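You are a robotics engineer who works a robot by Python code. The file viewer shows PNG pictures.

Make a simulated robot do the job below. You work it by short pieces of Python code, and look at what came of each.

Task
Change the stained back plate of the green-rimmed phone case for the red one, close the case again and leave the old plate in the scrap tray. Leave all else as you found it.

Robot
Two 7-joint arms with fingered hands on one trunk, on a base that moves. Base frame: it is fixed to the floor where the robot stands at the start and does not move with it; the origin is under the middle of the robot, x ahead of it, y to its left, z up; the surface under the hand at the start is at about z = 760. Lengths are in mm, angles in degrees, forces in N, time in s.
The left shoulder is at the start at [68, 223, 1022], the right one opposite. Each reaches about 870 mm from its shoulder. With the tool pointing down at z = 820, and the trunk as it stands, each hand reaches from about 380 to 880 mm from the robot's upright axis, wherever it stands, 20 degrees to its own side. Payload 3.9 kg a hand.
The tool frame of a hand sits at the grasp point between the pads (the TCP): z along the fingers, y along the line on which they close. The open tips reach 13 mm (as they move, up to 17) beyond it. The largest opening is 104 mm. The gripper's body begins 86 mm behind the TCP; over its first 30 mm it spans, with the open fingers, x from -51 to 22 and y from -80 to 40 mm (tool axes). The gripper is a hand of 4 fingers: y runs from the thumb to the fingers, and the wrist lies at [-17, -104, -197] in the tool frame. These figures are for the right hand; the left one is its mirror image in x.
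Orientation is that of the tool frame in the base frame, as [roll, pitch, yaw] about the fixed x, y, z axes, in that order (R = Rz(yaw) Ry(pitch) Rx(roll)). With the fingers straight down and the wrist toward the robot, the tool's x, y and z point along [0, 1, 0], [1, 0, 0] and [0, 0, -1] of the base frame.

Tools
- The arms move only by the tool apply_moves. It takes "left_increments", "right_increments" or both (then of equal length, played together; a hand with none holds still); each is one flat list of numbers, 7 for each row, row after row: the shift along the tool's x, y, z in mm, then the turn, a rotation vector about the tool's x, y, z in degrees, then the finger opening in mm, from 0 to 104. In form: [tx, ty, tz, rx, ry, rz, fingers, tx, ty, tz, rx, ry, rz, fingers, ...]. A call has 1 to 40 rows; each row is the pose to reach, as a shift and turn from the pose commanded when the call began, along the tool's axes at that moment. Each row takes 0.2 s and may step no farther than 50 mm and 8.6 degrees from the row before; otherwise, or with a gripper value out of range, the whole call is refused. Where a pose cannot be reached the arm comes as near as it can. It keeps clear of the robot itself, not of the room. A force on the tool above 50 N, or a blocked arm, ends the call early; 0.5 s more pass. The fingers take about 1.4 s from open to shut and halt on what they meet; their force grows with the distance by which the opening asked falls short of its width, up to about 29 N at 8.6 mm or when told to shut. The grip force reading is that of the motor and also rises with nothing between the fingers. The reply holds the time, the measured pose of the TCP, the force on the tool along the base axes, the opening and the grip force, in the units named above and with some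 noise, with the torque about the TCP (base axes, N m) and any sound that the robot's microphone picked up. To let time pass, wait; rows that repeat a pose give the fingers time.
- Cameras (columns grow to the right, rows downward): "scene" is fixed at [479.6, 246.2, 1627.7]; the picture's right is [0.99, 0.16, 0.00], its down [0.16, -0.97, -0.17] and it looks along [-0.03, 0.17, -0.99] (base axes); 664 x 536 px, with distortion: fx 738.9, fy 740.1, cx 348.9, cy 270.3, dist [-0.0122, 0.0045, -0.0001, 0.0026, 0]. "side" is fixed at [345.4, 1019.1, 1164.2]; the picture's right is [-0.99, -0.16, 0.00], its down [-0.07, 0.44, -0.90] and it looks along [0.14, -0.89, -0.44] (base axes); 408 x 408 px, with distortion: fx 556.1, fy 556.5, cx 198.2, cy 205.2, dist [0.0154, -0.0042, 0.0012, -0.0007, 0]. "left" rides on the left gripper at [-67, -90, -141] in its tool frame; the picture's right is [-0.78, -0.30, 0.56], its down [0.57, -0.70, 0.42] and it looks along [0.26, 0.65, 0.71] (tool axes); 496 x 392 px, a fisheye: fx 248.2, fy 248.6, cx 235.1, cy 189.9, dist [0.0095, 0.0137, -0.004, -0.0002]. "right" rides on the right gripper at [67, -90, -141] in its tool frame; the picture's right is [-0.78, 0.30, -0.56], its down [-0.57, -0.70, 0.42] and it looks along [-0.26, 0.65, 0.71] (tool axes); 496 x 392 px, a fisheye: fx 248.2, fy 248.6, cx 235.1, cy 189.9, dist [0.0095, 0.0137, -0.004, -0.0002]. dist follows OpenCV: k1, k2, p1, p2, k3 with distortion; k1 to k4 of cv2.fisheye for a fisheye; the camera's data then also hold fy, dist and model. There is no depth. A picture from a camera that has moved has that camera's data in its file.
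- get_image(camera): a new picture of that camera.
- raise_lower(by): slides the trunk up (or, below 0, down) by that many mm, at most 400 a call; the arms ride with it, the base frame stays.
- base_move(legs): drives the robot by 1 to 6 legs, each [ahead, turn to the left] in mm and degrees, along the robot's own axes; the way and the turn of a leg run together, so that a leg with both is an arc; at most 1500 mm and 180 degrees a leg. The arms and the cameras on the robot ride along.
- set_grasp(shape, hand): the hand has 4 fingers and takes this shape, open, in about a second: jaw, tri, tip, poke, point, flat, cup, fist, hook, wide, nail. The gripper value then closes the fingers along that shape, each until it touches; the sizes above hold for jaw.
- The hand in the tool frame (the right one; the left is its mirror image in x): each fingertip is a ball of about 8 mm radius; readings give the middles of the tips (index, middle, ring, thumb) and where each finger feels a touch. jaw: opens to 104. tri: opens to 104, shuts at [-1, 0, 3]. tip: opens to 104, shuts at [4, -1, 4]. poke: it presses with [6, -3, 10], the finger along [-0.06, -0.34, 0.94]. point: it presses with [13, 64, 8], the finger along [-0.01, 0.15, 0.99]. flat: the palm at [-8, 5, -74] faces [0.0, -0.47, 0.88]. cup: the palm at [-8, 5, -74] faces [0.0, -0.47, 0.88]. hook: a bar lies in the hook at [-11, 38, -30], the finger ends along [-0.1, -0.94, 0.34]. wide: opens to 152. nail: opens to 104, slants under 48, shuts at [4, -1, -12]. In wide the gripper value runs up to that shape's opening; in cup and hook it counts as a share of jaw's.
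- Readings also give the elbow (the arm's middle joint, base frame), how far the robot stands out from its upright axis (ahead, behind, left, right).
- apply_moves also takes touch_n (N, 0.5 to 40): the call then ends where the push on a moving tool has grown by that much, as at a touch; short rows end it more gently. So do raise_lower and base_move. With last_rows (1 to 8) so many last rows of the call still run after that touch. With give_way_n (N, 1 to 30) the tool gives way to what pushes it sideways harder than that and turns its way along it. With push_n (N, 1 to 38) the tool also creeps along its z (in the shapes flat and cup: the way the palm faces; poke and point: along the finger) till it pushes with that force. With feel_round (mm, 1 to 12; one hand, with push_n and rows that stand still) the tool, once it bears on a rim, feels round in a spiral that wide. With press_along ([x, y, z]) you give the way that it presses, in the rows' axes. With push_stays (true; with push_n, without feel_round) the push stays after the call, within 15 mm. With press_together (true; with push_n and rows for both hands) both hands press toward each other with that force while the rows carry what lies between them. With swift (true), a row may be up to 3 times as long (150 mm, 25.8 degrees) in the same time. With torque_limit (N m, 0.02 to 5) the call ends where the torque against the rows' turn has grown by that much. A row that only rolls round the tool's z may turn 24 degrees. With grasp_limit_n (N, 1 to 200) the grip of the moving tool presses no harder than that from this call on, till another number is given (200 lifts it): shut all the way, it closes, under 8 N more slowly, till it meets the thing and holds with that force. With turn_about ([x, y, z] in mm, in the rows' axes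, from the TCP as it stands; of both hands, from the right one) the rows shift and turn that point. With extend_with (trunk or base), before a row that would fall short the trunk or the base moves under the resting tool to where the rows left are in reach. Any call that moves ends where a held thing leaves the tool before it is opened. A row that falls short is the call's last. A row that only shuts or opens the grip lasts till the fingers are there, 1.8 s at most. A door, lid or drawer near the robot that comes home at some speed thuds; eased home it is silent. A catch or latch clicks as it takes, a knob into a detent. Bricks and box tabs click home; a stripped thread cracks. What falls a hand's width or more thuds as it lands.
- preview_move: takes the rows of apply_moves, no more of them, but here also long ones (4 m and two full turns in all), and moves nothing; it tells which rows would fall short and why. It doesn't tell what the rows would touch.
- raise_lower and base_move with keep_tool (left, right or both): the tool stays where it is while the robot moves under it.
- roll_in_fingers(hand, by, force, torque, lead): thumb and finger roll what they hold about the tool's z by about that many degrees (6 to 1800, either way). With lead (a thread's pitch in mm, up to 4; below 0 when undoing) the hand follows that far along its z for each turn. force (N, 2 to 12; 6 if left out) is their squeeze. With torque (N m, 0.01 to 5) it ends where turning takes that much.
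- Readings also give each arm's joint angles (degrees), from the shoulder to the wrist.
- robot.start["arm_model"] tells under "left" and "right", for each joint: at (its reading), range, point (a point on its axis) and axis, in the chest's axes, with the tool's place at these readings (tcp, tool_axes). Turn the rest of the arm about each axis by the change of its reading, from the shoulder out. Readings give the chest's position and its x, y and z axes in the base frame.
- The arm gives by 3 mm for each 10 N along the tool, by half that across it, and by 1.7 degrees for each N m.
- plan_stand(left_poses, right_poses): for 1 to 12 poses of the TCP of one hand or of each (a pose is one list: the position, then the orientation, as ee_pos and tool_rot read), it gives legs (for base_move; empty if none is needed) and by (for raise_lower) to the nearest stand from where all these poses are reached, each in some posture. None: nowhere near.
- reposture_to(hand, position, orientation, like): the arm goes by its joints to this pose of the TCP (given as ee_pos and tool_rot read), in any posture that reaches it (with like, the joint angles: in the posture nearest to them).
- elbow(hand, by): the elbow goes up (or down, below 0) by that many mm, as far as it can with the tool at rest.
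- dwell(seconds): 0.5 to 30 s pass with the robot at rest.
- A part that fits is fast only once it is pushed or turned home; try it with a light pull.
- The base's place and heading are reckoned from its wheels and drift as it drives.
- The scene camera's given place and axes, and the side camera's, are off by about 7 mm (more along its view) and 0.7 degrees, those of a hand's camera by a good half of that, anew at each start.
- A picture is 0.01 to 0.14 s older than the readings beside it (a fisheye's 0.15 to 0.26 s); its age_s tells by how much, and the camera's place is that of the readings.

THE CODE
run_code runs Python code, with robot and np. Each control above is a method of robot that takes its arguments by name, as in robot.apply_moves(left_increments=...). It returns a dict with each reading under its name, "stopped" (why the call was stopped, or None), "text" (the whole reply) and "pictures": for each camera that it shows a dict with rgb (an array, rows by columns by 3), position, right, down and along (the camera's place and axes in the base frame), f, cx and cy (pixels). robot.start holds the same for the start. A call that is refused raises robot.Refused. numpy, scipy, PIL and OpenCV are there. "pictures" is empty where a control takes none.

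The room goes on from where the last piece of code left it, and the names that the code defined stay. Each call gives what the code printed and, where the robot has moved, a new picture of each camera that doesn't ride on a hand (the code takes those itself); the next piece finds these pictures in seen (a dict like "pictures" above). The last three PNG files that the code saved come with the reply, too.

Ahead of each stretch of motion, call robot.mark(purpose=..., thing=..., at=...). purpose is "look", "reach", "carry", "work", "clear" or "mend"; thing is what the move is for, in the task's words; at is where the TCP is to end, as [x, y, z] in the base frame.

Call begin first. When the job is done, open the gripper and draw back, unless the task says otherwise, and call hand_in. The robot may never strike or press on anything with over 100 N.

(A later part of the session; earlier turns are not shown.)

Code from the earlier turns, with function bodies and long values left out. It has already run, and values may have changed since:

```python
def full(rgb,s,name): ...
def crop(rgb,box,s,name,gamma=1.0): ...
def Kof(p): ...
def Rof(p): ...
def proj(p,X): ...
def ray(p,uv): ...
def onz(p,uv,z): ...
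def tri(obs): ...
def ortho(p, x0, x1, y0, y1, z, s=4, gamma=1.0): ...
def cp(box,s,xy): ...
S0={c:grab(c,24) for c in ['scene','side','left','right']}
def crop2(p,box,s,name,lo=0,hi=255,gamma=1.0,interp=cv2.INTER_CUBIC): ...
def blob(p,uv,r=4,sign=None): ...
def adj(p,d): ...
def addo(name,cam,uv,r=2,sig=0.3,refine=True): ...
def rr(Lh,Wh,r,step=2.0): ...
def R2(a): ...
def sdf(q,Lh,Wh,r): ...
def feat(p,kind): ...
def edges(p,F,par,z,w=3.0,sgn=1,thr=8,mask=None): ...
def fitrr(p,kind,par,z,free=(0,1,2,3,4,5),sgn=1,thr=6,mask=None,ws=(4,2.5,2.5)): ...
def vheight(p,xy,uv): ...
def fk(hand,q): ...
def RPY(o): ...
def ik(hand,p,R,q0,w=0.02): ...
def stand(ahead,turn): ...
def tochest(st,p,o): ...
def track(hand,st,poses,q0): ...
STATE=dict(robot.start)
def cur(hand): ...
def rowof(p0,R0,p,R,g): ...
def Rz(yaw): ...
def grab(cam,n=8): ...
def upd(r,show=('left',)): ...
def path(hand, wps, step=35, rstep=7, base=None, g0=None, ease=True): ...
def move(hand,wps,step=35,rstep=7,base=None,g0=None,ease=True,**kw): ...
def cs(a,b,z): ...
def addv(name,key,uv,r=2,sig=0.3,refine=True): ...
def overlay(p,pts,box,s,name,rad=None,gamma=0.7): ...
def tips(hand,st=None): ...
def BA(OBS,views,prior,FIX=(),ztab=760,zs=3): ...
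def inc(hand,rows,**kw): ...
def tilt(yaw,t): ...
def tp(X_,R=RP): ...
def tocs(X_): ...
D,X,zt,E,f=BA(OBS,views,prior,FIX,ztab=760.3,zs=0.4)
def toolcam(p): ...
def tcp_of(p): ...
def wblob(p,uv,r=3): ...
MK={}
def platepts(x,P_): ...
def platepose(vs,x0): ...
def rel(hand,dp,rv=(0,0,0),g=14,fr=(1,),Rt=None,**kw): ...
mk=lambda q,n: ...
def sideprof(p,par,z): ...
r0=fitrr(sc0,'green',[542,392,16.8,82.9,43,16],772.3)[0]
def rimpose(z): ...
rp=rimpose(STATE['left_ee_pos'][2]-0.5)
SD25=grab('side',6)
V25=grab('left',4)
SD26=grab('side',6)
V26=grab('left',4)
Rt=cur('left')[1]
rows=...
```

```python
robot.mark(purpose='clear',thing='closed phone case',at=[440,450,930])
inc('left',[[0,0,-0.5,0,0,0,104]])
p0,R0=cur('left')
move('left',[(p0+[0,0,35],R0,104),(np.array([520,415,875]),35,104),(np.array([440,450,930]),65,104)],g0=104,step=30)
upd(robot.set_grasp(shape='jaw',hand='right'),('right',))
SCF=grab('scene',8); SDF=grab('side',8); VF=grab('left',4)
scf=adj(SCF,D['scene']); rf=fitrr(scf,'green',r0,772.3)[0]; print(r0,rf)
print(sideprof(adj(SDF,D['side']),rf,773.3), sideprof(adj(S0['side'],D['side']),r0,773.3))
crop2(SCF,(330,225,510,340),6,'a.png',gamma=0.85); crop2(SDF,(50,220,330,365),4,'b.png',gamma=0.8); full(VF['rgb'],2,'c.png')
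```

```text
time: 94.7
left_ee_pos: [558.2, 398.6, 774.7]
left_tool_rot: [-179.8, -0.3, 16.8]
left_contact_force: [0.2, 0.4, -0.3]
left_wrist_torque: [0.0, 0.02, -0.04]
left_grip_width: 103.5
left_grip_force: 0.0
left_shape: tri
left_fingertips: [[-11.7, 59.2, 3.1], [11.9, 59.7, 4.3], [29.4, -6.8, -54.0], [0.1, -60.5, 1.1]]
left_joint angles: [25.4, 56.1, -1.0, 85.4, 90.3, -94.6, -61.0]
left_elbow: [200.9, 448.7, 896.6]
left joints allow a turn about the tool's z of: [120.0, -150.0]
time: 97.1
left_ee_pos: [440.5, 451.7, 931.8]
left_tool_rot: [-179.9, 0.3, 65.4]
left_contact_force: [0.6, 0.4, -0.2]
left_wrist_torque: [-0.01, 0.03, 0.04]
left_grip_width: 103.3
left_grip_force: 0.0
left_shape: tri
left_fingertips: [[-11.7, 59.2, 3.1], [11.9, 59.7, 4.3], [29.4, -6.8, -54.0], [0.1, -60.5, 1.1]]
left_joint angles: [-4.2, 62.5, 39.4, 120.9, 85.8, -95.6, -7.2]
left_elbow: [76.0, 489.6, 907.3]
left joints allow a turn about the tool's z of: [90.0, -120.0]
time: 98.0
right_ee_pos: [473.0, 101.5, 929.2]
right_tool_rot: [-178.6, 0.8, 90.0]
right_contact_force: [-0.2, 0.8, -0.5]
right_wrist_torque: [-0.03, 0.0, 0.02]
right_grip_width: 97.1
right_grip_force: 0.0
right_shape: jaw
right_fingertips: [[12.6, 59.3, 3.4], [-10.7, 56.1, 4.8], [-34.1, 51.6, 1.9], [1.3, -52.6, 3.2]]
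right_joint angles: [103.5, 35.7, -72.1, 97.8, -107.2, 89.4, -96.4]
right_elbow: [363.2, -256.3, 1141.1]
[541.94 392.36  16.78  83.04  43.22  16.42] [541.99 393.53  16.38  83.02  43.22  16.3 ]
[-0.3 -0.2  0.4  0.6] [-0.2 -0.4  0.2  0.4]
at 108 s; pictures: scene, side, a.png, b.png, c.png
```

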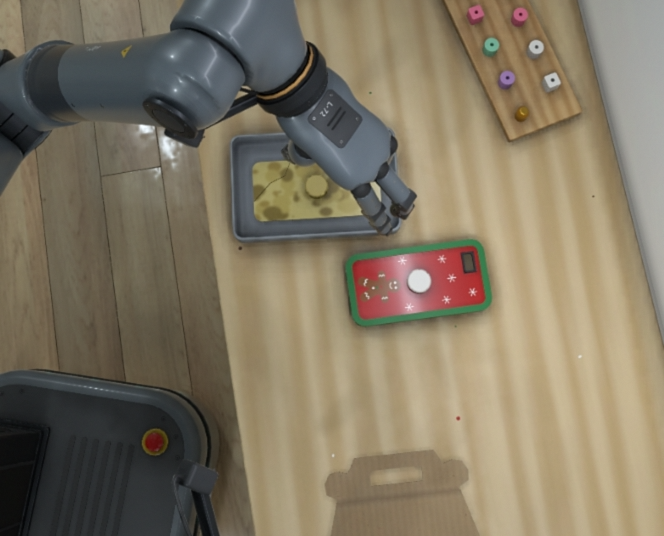

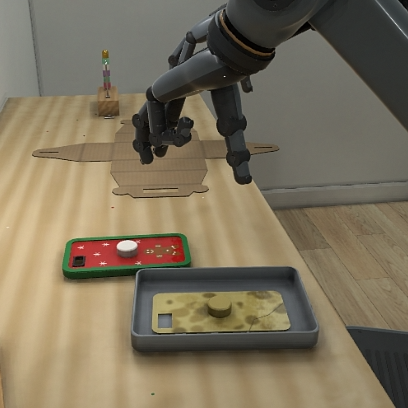

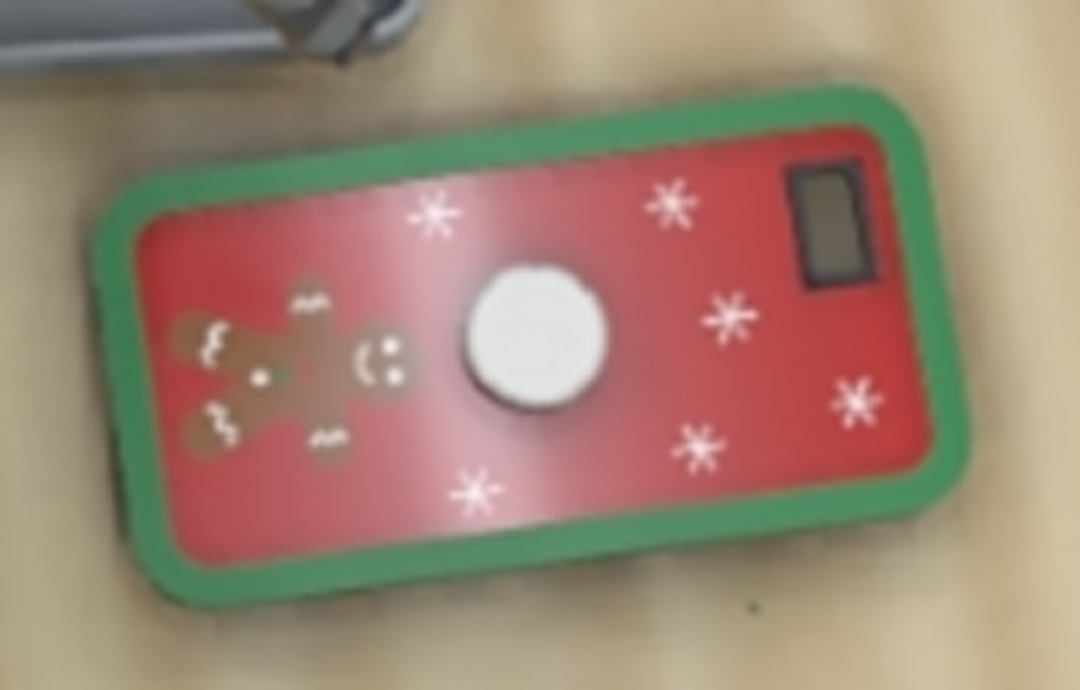

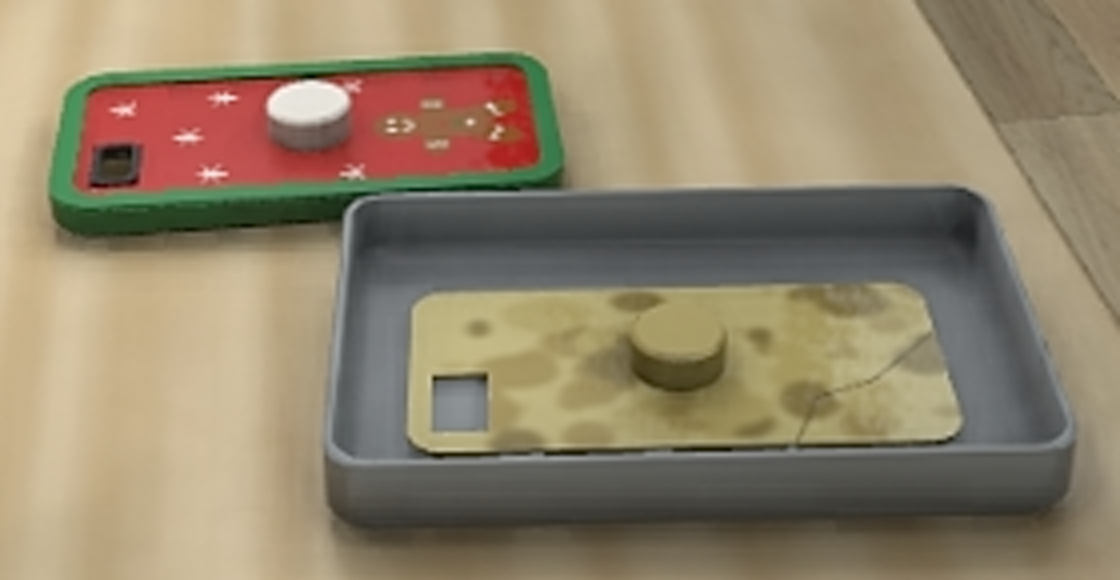

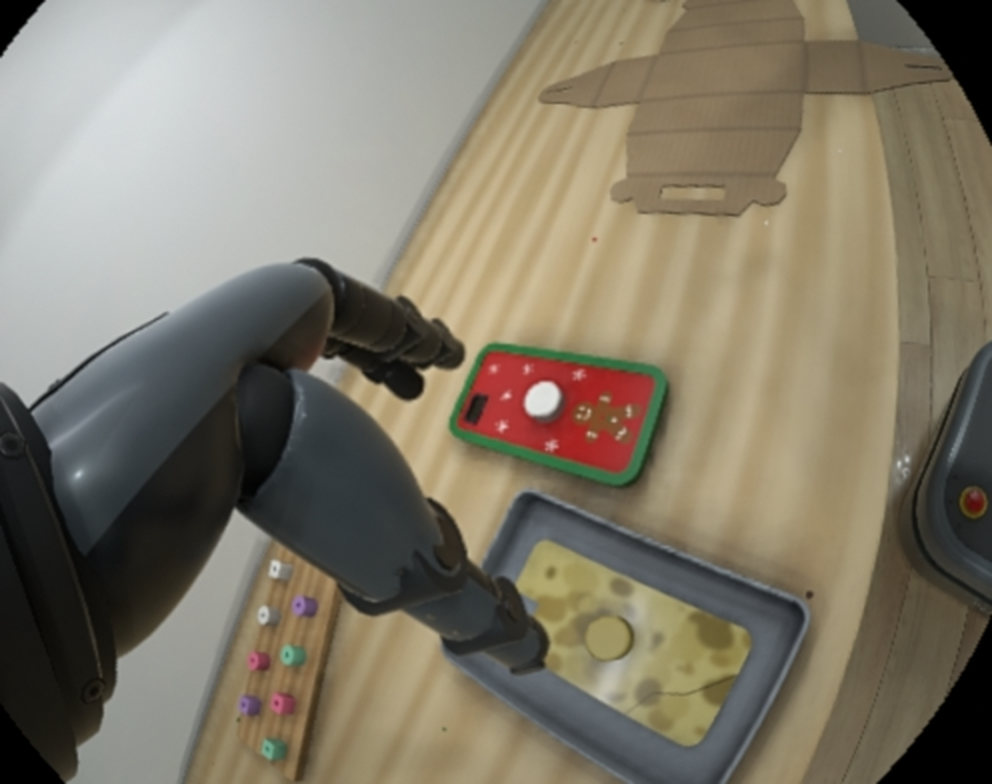

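Request:
hand_in()

```text
Handed in.
```

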